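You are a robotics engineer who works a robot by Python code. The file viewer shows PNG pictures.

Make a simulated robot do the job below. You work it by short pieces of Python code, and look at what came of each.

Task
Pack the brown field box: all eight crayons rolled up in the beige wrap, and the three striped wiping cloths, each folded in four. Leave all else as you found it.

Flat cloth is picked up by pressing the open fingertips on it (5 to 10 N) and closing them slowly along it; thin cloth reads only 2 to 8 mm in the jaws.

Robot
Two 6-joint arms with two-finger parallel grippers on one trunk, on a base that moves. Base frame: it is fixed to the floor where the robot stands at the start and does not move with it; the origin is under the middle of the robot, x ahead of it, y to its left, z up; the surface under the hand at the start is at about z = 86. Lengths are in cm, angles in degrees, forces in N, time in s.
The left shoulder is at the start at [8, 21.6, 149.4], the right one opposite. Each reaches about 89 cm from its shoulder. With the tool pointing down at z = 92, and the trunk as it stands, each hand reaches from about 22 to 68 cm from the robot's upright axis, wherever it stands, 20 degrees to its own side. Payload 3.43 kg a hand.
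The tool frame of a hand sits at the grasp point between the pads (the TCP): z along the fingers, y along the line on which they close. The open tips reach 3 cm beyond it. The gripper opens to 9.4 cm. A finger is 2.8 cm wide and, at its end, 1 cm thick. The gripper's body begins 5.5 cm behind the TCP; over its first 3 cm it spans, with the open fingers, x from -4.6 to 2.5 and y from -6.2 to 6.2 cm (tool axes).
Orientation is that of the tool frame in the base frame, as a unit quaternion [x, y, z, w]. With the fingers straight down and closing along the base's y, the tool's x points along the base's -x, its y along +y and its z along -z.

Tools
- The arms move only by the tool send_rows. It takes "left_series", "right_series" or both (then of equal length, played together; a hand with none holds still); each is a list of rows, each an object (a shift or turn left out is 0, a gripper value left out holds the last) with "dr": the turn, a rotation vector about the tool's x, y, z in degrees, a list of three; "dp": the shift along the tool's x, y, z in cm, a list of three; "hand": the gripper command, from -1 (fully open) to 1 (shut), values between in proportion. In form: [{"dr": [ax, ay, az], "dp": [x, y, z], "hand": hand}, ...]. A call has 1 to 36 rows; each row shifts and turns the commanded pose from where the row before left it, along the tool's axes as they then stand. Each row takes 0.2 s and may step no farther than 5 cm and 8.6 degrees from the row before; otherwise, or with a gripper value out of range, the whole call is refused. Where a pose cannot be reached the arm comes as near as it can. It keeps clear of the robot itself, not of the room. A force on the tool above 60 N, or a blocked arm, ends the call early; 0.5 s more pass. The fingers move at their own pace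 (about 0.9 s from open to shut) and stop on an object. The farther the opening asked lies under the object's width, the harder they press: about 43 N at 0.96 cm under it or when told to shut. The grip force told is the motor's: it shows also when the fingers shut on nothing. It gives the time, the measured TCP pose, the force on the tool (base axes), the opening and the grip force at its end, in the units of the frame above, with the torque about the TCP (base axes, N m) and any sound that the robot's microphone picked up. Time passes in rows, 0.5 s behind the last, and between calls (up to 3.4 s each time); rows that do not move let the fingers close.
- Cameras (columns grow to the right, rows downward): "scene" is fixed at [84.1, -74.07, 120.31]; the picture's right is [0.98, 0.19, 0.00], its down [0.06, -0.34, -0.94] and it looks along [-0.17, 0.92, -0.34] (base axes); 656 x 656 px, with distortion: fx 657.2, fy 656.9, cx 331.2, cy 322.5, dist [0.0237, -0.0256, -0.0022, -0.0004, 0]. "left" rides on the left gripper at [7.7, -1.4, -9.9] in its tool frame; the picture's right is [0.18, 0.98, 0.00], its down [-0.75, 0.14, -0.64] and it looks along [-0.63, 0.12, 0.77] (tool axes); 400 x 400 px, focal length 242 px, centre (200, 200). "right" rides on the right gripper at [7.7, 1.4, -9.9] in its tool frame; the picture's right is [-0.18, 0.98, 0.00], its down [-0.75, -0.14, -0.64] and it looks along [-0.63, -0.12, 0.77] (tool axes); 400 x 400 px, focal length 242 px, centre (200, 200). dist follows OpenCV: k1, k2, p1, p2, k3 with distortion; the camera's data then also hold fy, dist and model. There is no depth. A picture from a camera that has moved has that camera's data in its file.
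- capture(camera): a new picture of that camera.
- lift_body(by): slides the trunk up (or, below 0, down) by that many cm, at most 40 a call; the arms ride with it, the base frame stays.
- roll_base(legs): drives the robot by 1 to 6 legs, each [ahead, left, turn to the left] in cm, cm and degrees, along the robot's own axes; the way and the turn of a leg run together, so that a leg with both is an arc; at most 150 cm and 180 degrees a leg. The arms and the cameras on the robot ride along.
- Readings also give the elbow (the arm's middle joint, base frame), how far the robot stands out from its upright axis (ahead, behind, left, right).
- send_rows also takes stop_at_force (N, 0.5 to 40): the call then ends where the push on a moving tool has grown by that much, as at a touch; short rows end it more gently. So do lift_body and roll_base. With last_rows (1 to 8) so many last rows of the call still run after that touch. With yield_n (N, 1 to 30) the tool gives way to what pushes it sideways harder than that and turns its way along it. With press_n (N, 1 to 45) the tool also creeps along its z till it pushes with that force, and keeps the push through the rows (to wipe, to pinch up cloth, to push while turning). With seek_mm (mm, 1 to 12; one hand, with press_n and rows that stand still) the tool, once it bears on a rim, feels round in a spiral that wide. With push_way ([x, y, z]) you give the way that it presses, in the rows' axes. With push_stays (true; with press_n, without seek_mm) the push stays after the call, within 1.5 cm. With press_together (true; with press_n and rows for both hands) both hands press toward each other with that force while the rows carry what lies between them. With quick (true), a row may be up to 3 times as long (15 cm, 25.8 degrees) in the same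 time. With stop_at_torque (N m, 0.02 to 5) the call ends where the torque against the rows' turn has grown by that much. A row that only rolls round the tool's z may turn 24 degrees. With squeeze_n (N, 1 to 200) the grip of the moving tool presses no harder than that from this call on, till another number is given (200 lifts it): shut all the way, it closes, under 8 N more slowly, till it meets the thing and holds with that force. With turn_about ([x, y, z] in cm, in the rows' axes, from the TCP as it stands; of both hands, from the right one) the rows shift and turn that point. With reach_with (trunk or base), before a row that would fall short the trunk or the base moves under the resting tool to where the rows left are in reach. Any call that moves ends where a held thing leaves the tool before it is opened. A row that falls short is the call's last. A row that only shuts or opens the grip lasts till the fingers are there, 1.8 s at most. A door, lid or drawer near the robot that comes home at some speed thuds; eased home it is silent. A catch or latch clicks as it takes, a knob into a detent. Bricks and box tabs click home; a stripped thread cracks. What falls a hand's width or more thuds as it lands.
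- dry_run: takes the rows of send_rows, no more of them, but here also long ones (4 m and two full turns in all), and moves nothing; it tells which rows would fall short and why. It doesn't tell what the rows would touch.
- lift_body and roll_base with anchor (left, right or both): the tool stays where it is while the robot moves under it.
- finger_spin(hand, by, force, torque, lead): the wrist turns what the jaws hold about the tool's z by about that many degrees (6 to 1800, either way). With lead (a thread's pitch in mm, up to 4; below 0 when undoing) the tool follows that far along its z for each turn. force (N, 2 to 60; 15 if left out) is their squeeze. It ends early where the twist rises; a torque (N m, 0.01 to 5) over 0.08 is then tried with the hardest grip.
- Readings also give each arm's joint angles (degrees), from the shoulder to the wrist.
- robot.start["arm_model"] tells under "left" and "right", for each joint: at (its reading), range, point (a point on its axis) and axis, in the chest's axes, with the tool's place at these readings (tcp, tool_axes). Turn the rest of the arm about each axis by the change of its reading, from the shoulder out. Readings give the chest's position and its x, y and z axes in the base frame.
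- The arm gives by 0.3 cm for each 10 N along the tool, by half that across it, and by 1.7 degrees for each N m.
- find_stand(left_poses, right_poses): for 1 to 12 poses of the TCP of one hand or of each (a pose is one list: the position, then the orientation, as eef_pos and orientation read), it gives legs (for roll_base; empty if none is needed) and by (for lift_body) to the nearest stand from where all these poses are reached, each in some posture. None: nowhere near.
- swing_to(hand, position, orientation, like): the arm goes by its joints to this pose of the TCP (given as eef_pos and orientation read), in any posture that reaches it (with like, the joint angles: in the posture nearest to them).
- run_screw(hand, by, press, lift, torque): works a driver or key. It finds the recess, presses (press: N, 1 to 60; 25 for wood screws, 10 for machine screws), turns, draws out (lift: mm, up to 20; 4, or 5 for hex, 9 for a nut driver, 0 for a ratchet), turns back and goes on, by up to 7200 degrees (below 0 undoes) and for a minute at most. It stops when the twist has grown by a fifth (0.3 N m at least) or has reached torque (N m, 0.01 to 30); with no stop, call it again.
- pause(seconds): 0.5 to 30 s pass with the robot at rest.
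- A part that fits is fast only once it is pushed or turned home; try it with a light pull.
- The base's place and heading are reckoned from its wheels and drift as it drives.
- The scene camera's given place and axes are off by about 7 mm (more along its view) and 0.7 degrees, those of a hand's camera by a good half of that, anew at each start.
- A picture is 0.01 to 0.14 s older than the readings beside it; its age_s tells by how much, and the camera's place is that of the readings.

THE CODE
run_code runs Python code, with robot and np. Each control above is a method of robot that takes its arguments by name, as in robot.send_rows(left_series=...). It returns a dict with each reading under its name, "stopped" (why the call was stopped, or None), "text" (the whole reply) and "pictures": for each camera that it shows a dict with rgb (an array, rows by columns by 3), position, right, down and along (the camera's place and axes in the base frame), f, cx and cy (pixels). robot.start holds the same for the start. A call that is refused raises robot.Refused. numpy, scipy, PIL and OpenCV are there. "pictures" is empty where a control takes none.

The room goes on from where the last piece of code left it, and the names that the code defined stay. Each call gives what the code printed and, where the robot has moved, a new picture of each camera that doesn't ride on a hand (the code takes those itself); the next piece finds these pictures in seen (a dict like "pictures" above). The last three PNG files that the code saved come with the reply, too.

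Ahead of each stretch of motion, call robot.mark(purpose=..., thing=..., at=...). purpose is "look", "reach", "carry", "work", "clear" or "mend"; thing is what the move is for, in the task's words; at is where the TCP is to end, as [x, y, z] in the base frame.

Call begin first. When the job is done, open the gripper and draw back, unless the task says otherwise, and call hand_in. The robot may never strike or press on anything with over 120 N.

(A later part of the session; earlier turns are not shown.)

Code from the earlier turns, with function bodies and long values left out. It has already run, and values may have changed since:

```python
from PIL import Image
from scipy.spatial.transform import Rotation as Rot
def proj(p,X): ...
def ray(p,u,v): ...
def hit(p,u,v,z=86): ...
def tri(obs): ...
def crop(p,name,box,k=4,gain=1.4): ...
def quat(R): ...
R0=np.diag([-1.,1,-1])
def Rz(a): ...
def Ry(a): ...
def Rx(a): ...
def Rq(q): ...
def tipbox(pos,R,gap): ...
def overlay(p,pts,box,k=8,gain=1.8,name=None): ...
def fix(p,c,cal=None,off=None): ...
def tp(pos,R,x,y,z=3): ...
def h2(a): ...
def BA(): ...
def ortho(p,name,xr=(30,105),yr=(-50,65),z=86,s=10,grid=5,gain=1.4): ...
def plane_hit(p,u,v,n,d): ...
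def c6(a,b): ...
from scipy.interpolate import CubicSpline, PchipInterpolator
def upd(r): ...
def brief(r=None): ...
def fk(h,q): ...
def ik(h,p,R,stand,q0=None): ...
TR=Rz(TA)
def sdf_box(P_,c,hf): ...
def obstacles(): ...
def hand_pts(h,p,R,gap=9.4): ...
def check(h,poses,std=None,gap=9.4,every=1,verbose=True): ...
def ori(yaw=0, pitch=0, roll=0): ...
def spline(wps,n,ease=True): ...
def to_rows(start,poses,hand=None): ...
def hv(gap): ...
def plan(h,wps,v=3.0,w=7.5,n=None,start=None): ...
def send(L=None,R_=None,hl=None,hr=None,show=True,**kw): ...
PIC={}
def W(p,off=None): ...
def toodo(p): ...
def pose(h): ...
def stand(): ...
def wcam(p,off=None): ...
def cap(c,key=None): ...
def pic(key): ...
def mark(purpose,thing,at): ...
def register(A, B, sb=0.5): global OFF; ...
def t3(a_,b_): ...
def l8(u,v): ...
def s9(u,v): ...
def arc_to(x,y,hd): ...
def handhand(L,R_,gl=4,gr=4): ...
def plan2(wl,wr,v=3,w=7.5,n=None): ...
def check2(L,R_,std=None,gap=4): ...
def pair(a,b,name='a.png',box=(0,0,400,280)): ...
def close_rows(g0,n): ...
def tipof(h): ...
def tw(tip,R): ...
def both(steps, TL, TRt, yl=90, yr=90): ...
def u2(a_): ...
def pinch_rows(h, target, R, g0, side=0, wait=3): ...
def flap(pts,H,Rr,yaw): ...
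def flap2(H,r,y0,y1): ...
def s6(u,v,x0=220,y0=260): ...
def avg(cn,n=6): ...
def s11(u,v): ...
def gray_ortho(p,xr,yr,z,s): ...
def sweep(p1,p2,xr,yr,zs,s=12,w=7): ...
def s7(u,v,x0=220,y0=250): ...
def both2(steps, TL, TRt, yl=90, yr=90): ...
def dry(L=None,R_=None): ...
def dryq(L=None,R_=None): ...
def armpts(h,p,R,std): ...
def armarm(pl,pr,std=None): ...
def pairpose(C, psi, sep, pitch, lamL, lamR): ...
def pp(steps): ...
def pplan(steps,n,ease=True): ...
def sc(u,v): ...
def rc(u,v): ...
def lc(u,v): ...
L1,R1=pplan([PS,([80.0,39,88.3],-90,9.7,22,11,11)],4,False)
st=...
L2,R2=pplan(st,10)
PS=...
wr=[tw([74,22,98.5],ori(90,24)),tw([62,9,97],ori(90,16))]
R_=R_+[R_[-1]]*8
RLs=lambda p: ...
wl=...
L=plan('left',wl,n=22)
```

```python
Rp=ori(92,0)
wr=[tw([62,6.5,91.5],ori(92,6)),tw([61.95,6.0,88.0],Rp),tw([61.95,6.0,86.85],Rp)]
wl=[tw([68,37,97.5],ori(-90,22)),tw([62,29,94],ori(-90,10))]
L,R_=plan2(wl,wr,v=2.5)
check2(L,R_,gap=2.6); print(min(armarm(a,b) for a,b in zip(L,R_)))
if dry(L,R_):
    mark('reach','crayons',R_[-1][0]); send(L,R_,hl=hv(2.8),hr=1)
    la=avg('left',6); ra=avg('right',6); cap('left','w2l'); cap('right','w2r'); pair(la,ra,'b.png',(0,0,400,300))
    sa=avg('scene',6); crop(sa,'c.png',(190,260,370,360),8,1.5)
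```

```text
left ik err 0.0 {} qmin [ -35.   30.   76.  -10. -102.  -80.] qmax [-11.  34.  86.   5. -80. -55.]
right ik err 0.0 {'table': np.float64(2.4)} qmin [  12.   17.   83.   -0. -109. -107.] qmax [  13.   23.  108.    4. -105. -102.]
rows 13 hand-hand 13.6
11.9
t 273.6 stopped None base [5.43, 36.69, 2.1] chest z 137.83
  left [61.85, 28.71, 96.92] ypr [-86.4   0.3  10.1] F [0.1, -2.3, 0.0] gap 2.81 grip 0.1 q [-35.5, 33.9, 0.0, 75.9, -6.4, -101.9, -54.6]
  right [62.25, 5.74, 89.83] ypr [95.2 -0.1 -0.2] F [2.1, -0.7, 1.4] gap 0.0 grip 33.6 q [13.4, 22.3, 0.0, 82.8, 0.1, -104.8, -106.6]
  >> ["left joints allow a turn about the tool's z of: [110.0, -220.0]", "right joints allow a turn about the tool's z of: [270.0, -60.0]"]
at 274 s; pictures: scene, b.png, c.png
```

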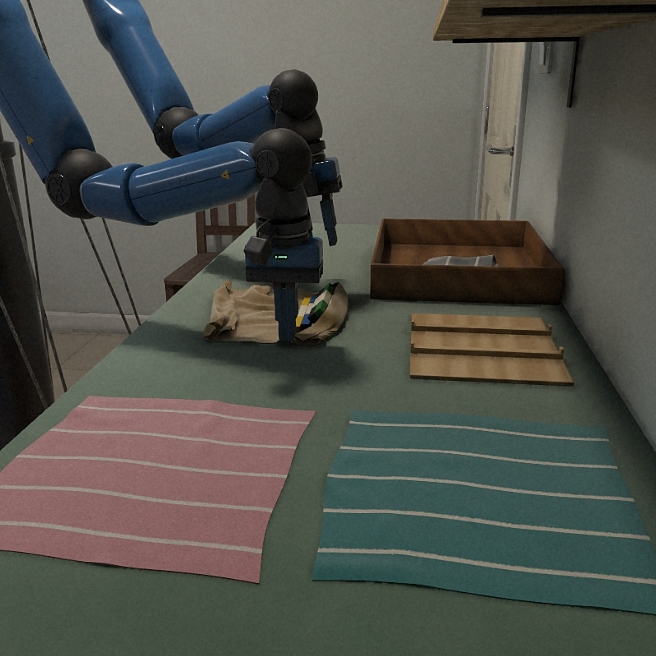

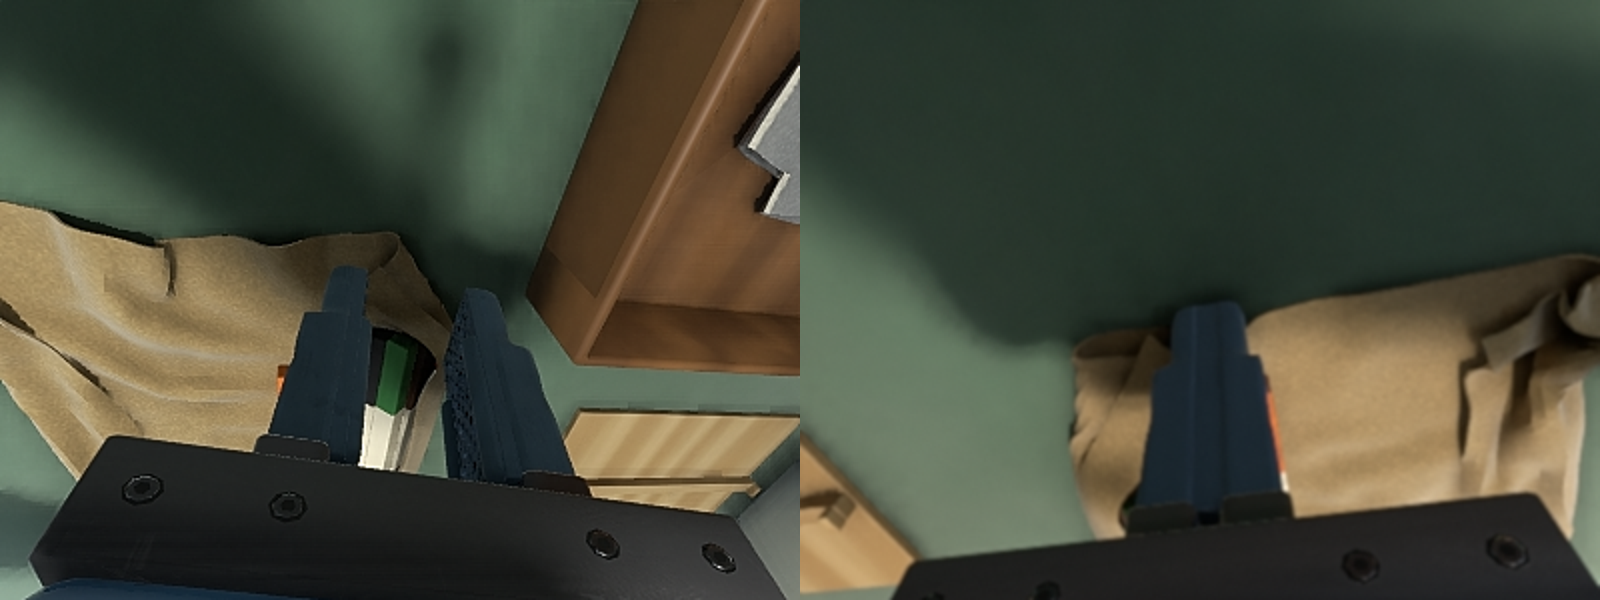

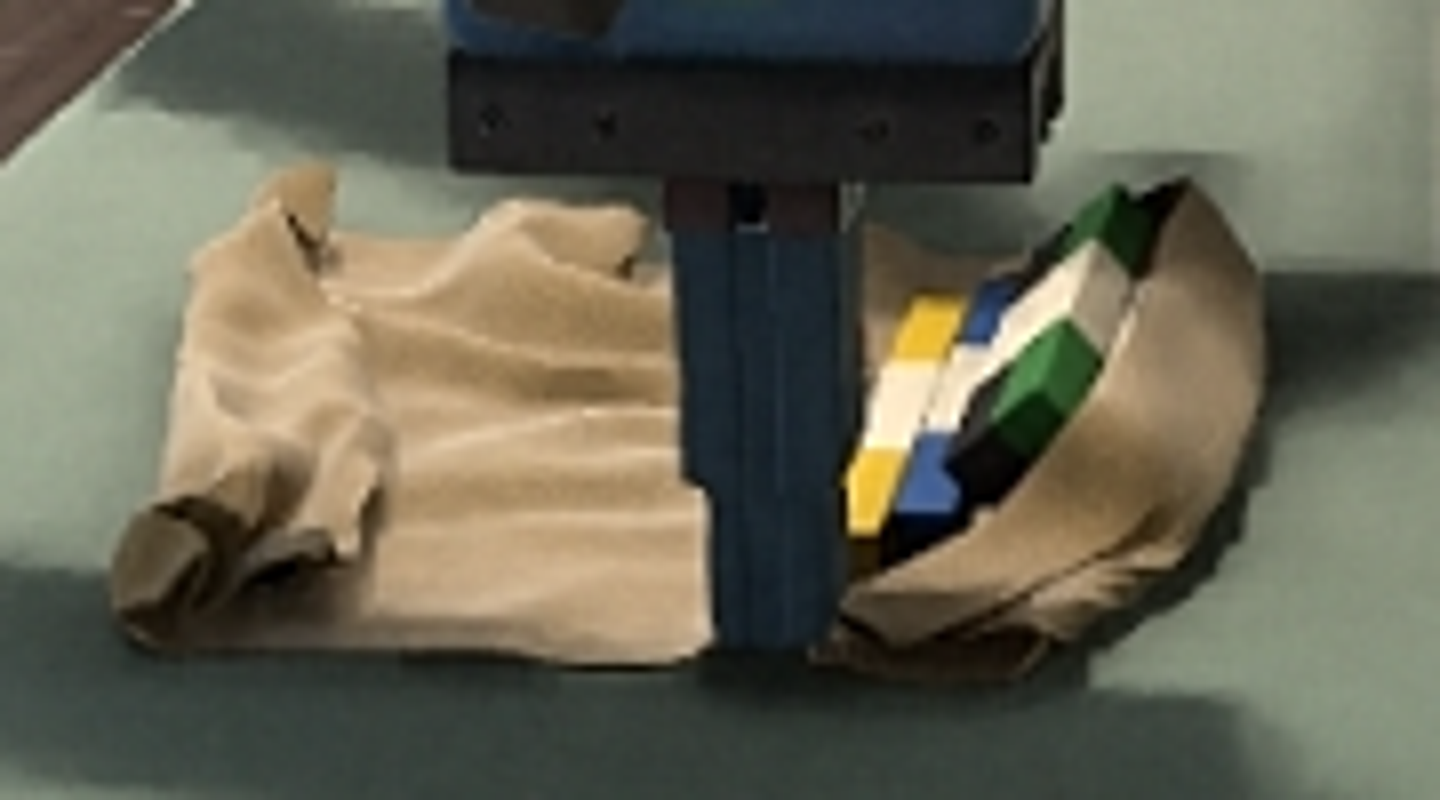

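```python
t0=tipof('right'); print(t0)
R1=plan('right',[tw([61.5,10.0,86.8],Rp)],n=8)
R2=spline([R1[-1],tw([61.5,9.3,87.4],Rp),tw([62,7.5,90],Rp),tw([63.5,6.5,92],ori(92,0))],7)
R_=R1+R2
if dry(None,R_):
    mark('work','crayons',R1[-1][0]); send(None,R_,hr=[None]*11+[hv(2.8)]*4)
    la=avg('left',6); ra=avg('right',6); cap('left','w3l'); cap('right','w3r'); pair(la,ra,'b.png',(0,0,400,300))
    sa=avg('scene',8); crop(sa,'c.png',(190,260,370,360),8,1.5)
```

```text
[62.00344434  5.96767445 86.83003003]
t 276.9 stopped None base [5.43, 36.69, 2.1] chest z 137.83
  left [61.86, 28.8, 96.97] ypr [-86.4   0.2  10.1] F [0.0, -2.5, 0.2] gap 2.81 grip 0.2 q [-35.4, 33.9, 0.0, 76.1, -6.4, -101.9, -54.7]
  right [63.83, 6.3, 95.06] ypr [95.2 -0.   0.2] F [-0.1, -0.6, 0.3] gap 2.81 grip 0.0 q [12.3, 26.6, 0.0, 85.5, 0.0, -112.2, -105.7]
  >> ["right joints allow a turn about the tool's z of: [270.0, -60.0]"]
at 277 s; pictures: scene, b.png, c.png
```

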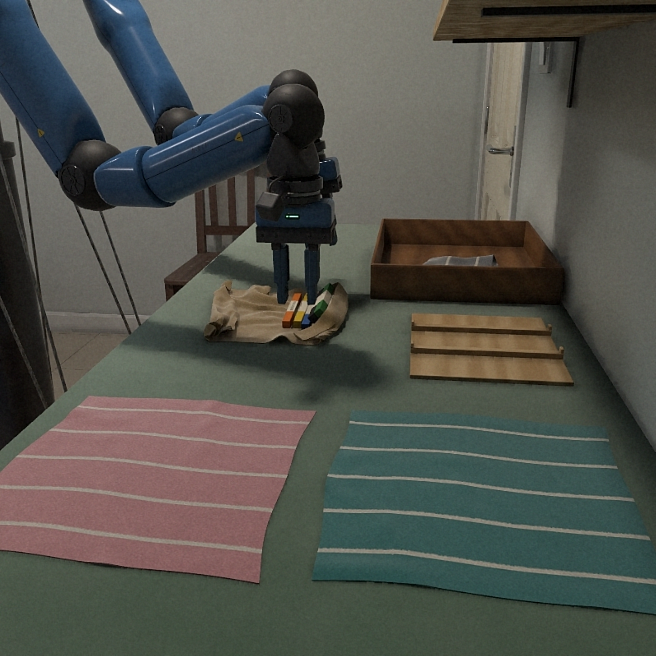

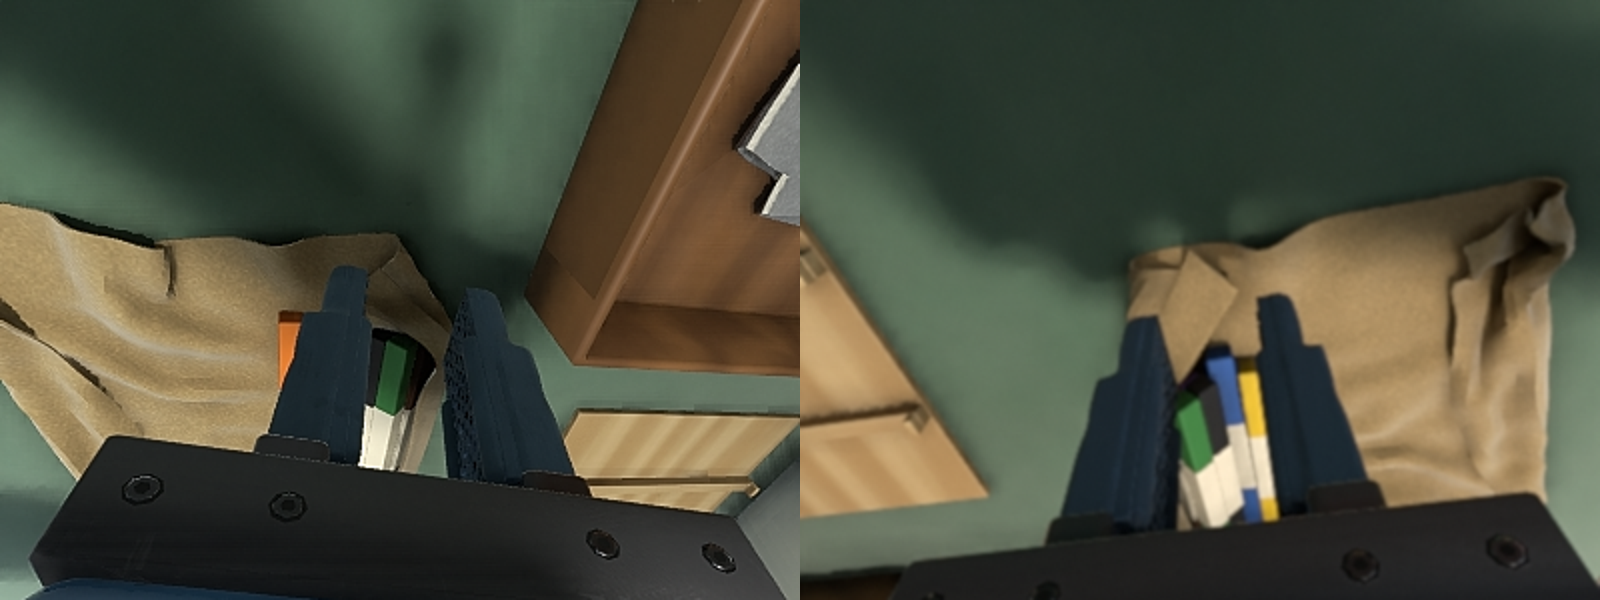

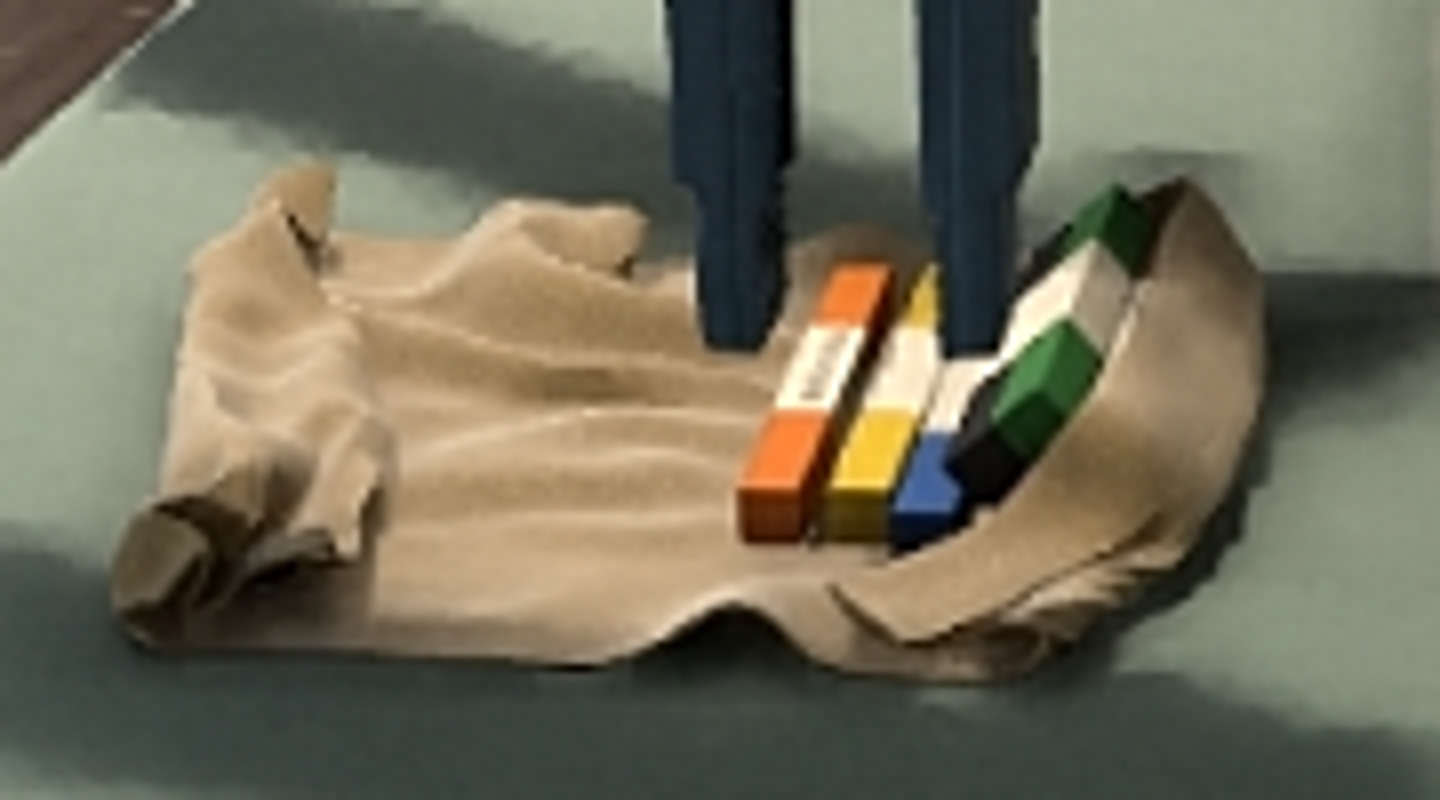

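```python
la=avg('left',12); ra=avg('right',12)
A=crop(la,None,(140,100,240,200),8,1.7); B=crop(ra,None,(150,105,250,205),8,2.2)
I=Image.new('RGB',(1600,800)); I.paste(A,(0,0)); I.paste(B,(800,0)); I.save('b.png')
A=ortho(la,None,(56,70),(20,32),86.8,55,1,1.7); B=ortho(ra,None,(56,70),(2,14),86.8,55,1,2.2)
I=Image.new('RGB',(A.width*2,A.height)); I.paste(A,(0,0)); I.paste(B,(A.width,0)); I.save('a.png')
A=crop(pic('g1r'),None,(0,0,130,110),6,1.8); B=crop(pic('g2r'),None,(150,110,280,220),6,1.6)
I=Image.new('RGB',(A.width*2,A.height)); I.paste(A,(0,0)); I.paste(B,(A.width,0)); I.save('c.png')
print([k for k in PIC][-20:])
```

```text
['m8R', 'm9L', 'gr1L', 'gr1R', 'gr2L', 'gr2R', 'g1l', 'g1r', 'g2l', 'g2r', 'g3l', 'g3la', 'g4l', 'g5l', 'g5r', 'w1r', 'w2l', 'w2r', 'w3l', 'w3r']
at 277 s; pictures: b.png, a.png, c.png
```

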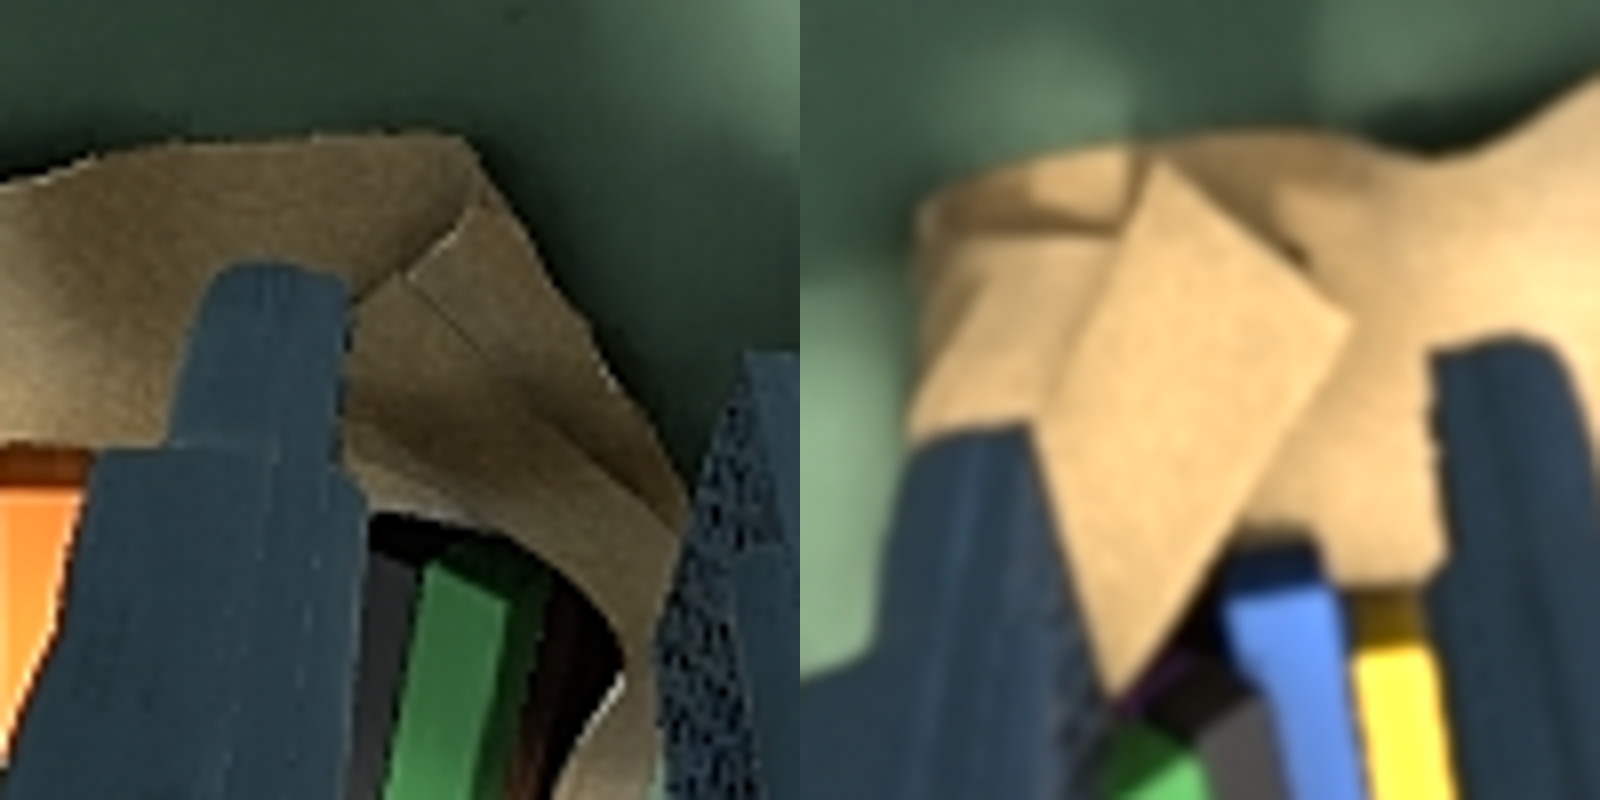

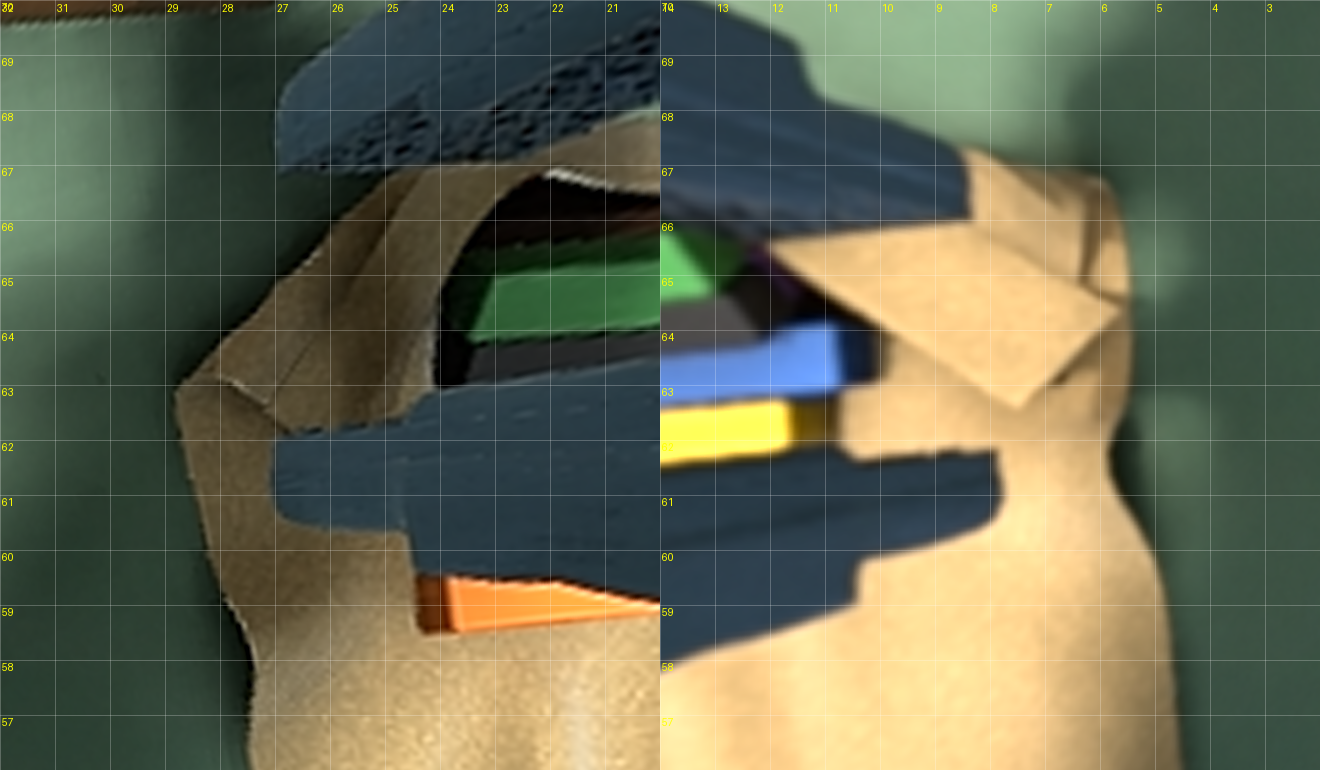

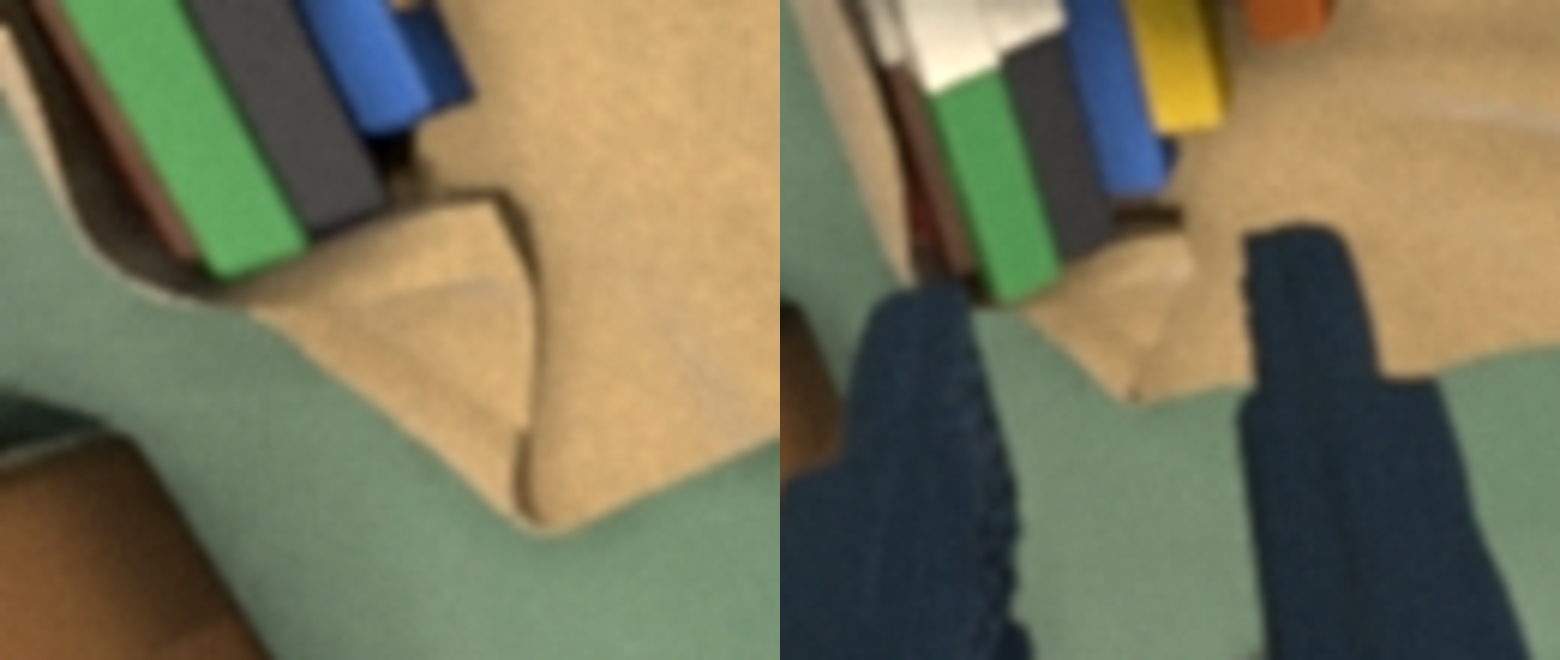

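```python
RLw=ori(-90,3); RRw=ori(90,3)
TLw=np.array([62.95,27.1,86.3]); TRw=np.array([63.7,7.3,86.3])
wl=[tw(TLw+[-.1,.4,3.5],ori(-90,4)),tw(TLw+[0,0,1.3],RLw)]
wr=[tw(TRw+[0,-.1,3.3],RRw),tw(TRw+[0,0,1.5],RRw)]
L,R_=plan2(wl,wr,v=1.5)
check2(L,R_,gap=2.7)
if dry(L,R_):
    mark('reach','beige wrap',L[-1][0]); send(L,R_,hl=hv(2.55),hr=hv(2.55))
    la=avg('left',6); ra=avg('right',6); cap('left','w4l'); cap('right','w4r')
    A=overlay(la,tipbox(*tw(TLw,RLw),2.55),(130,90,280,210),5,1.8); B=overlay(ra,tipbox(*tw(TRw,RRw),2.55),(130,100,280,220),5,2.2)
    I=Image.new('RGB',(A.width*2,A.height)); I.paste(A,(0,0)); I.paste(B,(A.width,0)); I.save('b.png')
    sa=avg('scene',8); crop(sa,'c.png',(190,260,370,360),8,1.5)
```

```text
left ik err 0.0 {'table': np.float64(3.0)} qmin [ -35.   35.   52.   -6. -101.  -55.] qmax [-35.  41.  74.  -2. -91. -54.]
right ik err 0.0 {'table': np.float64(3.2)} qmin [  12.   23.   83.    0. -111. -105.] qmax [  12.   26.   86.    1. -103. -103.]
rows 6 hand-hand 9.4
t 278.7 stopped None base [5.43, 36.69, 2.1] chest z 137.83
  left [63.19, 26.85, 90.63] ypr [-86.8  -0.2   3.1] F [-0.5, -1.6, 0.1] gap 2.5 grip 0.0 q [-34.7, 40.9, 0.0, 52.6, -1.6, -90.8, -54.1]
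  right [63.79, 7.09, 90.75] ypr [93.8  0.1 -2.9] F [0.8, -2.8, 1.2] gap 2.5 grip 0.1 q [11.7, 23.0, 0.0, 83.2, 0.6, -103.3, -103.5]
  >> ["left joints allow a turn about the tool's z of: [110.0, -220.0]", "right joints allow a turn about the tool's z of: [270.0, -60.0]"]
at 279 s; pictures: scene, b.png, c.png
```

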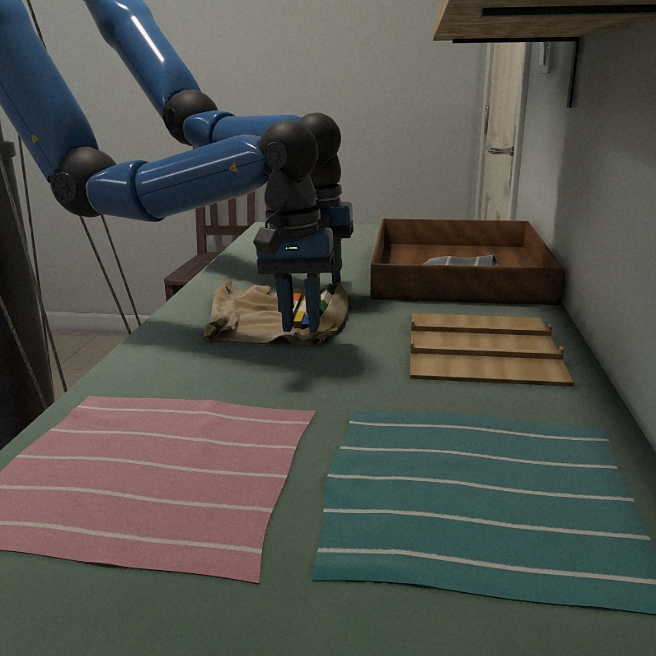

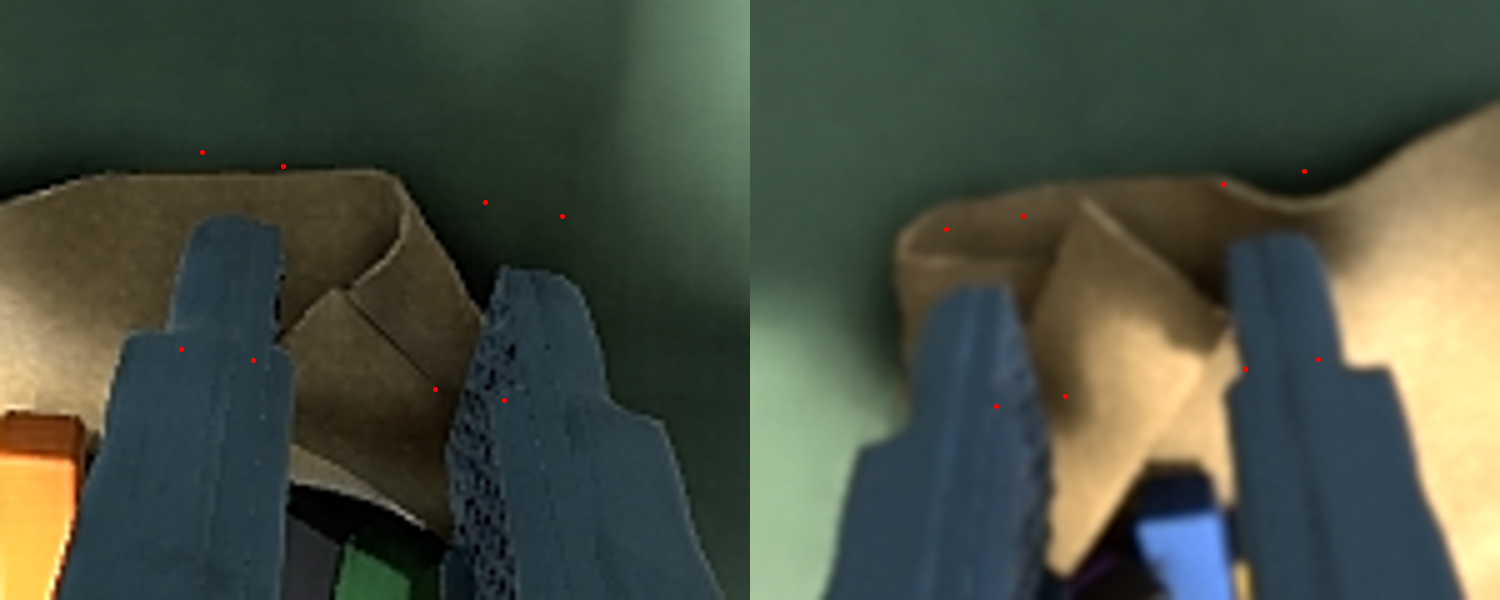

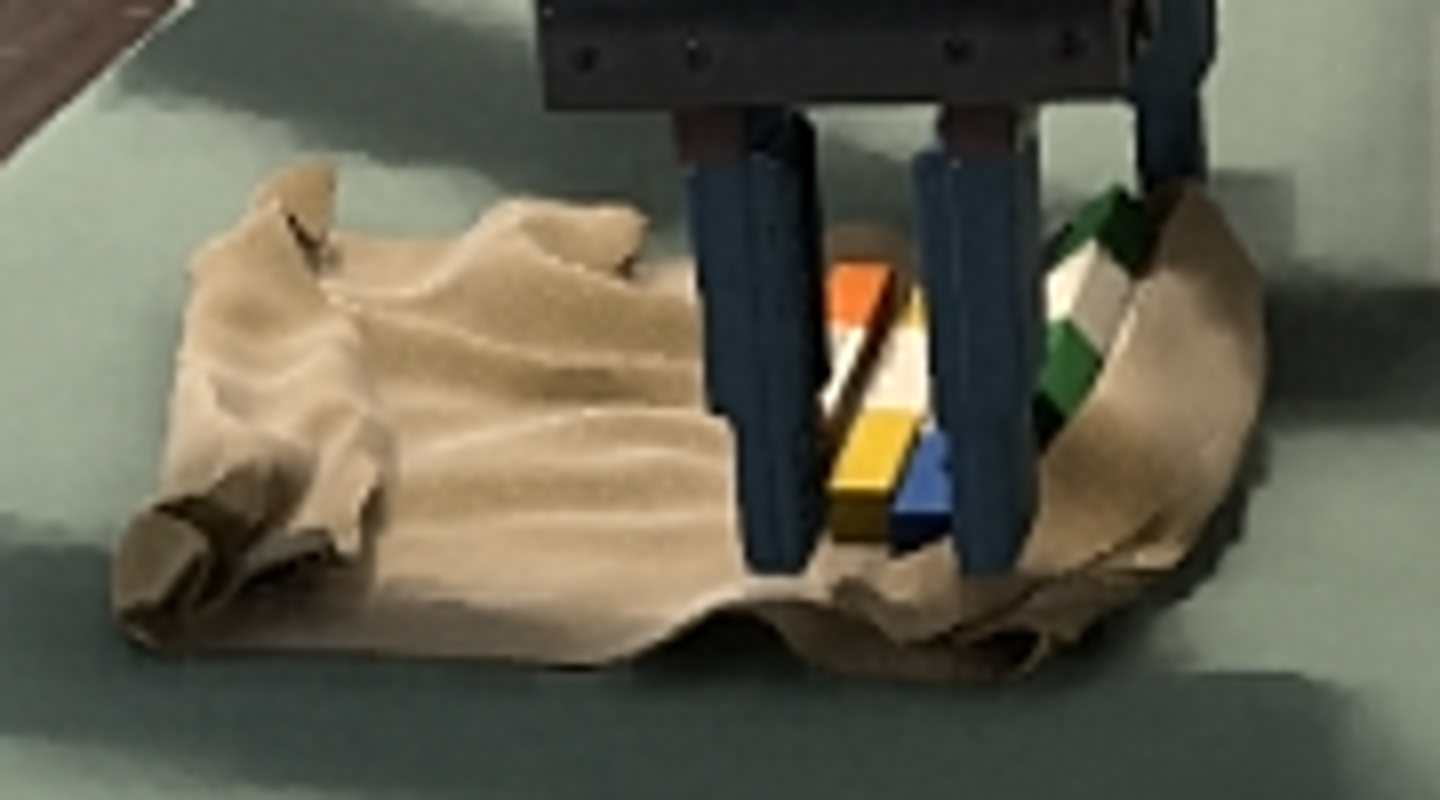

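```python
TLw=np.array([62.7,26.8,86.4]); TRw=np.array([63.6,7.5,86.4])
L=plan('left',[tw(TLw+[0,0,.4],RLw)],n=2); R_=plan('right',[tw(TRw+[0,0,.4],RRw)],n=2)
def prow(h,pre,target,R,g0,side,wait=3):
    p0=pose(h); rows=to_rows(p0,list(pre)+[(target,R)])+[{'dp':[0,0,0]}]*wait
    k=max(int((g0-1.3)/.33),1); gs=np.linspace(g0,1.3,k+1)
    for i,(g1,g2) in enumerate(zip(gs[:-1],gs[1:])): rows.append({'dp':[.01*(-1)**i,float(side*(g1-g2)/2),0],'hand':float(hv(g2))})
    return rows+[{'dp':[.01,side*.3,0],'hand':1},{'dp':[-.01,side*.25,0]},{'dp':[0,0,0]},{'dp':[0,0,0]}]
mark('reach','beige wrap',tw(TLw,RLw)[0]); send(L,R_,show=False)
rl=prow('left',[],tw(TLw,RLw)[0],RLw,2.5,-1); rr=prow('right',[],tw(TRw,RRw)[0],RRw,2.5,1)
try:
    r=upd(robot.send_rows(left_series=rl,right_series=rr,press_n=7)); brief(r)
except robot.Refused as e: print('refused',e)
la=avg('left',6); ra=avg('right',6); pair(la,ra,'b.png',(50,50,350,280))
sa=avg('scene',8); crop(sa,'c.png',(190,260,370,360),8,1.5)
```

```text
t 282.8 stopped None base [5.43, 36.69, 2.1] chest z 137.83
  left [61.96, 26.5, 89.22] ypr [-86.3  -0.4   3.6] F [1.3, -0.1, 7.8] gap 0.29 grip 19.2 q [-35.7, 39.0, 0.0, 53.4, -1.9, -89.4, -52.5]
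  right [62.74, 7.26, 89.24] ypr [93.5 -0.1 -3.5] F [5.2, 1.5, 6.7] gap 0.26 grip 23.2 q [12.0, 20.7, 0.0, 83.9, 1.0, -101.2, -103.3]
  >> ["left joints allow a turn about the tool's z of: [120.0, -220.0]", "right joints allow a turn about the tool's z of: [270.0, -60.0]"]
at 283 s; pictures: scene, b.png, c.png
```

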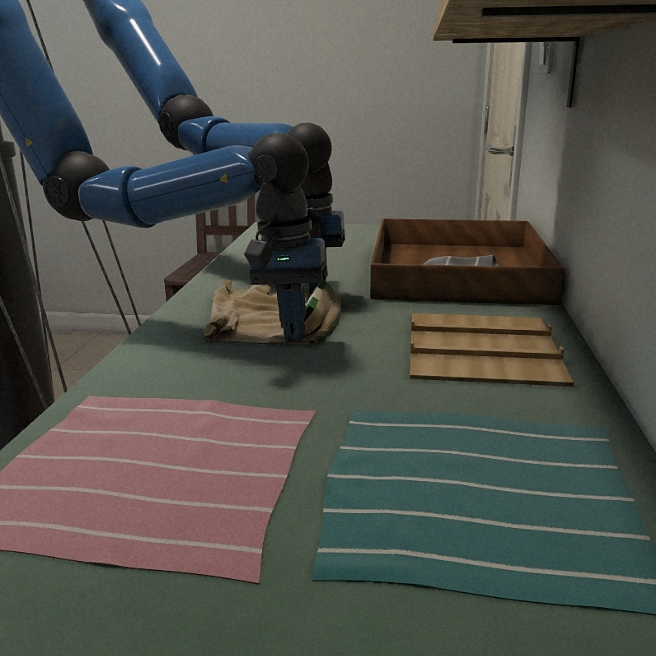

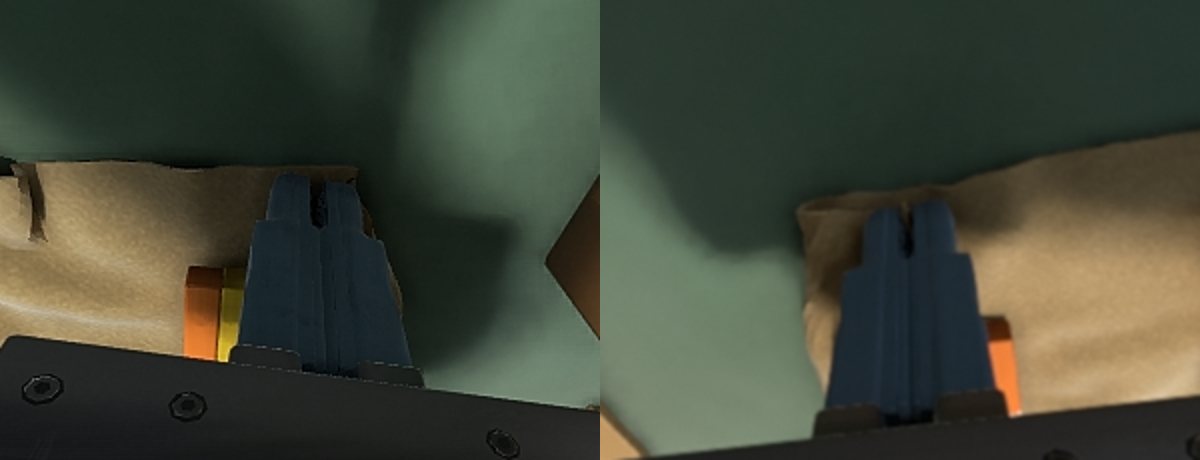

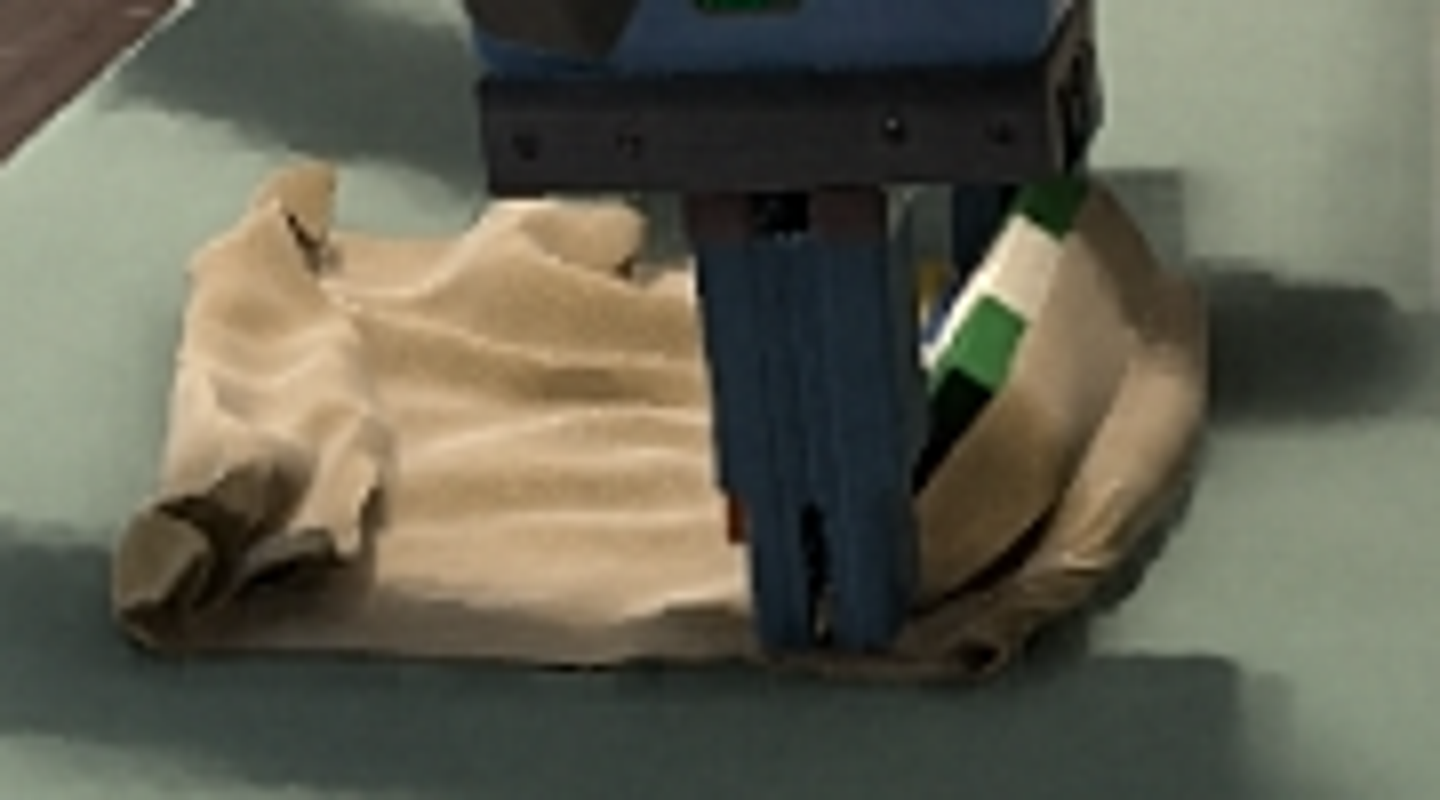

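```python
TLw,TRw=tipof('left'),tipof('right'); print(TLw,TRw,np.linalg.norm(TLw-TRw))
def two(stl,str_,n,yl=-90,yr=90):
    # steps: (x,y,z,pitch[,yaw]) of the tips for each hand, interpolated together
    def P(h,st,y0):
        p,R=pose(h); M=TR.T@R@R0.T; e=Rot.from_matrix(M).as_euler('YZX',degrees=True)
        return None
    A=np.array([[*s_[:4],(s_[4] if len(s_)>4 else yl),(s_[5] if len(s_)>5 else 0)] for s_ in stl],float)
    B=np.array([[*s_[:4],(s_[4] if len(s_)>4 else yr),(s_[5] if len(s_)>5 else 0)] for s_ in str_],float)
    def dd(A): return np.linalg.norm(np.diff(A[:,:3],axis=0),axis=1)+.25*np.abs(np.diff(A[:,3:],axis=0)).max(1)
    d=np.maximum(dd(A),dd(B))+1e-3; s=np.r_[0,np.cumsum(d)]/d.sum(); t=np.arange(1,n+1)/n; t=np.clip(.45*t+.55*(t*t*(3-2*t)),0,1)
    return [[tw(q[:3],ori(q[4],q[3],q[5])) for q in PchipInterpolator(s,M)(t)] for M in (A,B)]
L,R_=two([(*TLw,3.5),(63.3,27.2,88.2,3),(64.0,28.5,91,3)],[(*TRw,3.5),(64.3,7.5,88.2,3),(65.3,7.5,91.3,3)],8)
check2(L,R_,gap=.3)
if dry(L,R_):
    mark('work','beige wrap',L[-1][0]); send(L,R_)
    la=avg('left',6); ra=avg('right',6); pair(la,ra,'b.png',(0,0,400,300))
    sa=avg('scene',8); crop(sa,'c.png',(190,250,370,360),8,1.5)
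```

```text
[61.77121461 26.71535127 86.22610843] [62.6538306   7.50493576 86.24557323] 19.23069041310592
left ik err 0.0 {'table': np.float64(2.0)} qmin [-36.  40.  51.  -2. -96. -56.] qmax [-33.  42.  57.  -2. -89. -53.]
right ik err 0.0 {'table': np.float64(2.0)} qmin [  11.   22.   82.    1. -107. -103.] qmax [  12.   27.   83.    1. -101. -103.]
rows 8 hand-hand 8.9
t 284.7 stopped None base [5.43, 36.69, 2.1] chest z 137.83
  left [64.16, 28.24, 93.51] ypr [-86.7   0.2   2.7] F [-0.5, -2.9, 0.1] gap 0.29 grip 18.9 q [-33.1, 41.6, 0.0, 56.6, -1.7, -96.1, -55.7]
  right [65.33, 7.2, 93.87] ypr [93.1 -0.3 -2.6] F [-0.1, 0.2, 0.5] gap 0.26 grip 23.1 q [11.4, 26.7, 0.0, 83.1, 0.8, -107.2, -102.3]
  >> ["left joints allow a turn about the tool's z of: [110.0, -220.0]", "right joints allow a turn about the tool's z of: [270.0, -70.0]"]
at 285 s; pictures: scene, b.png, c.png
```

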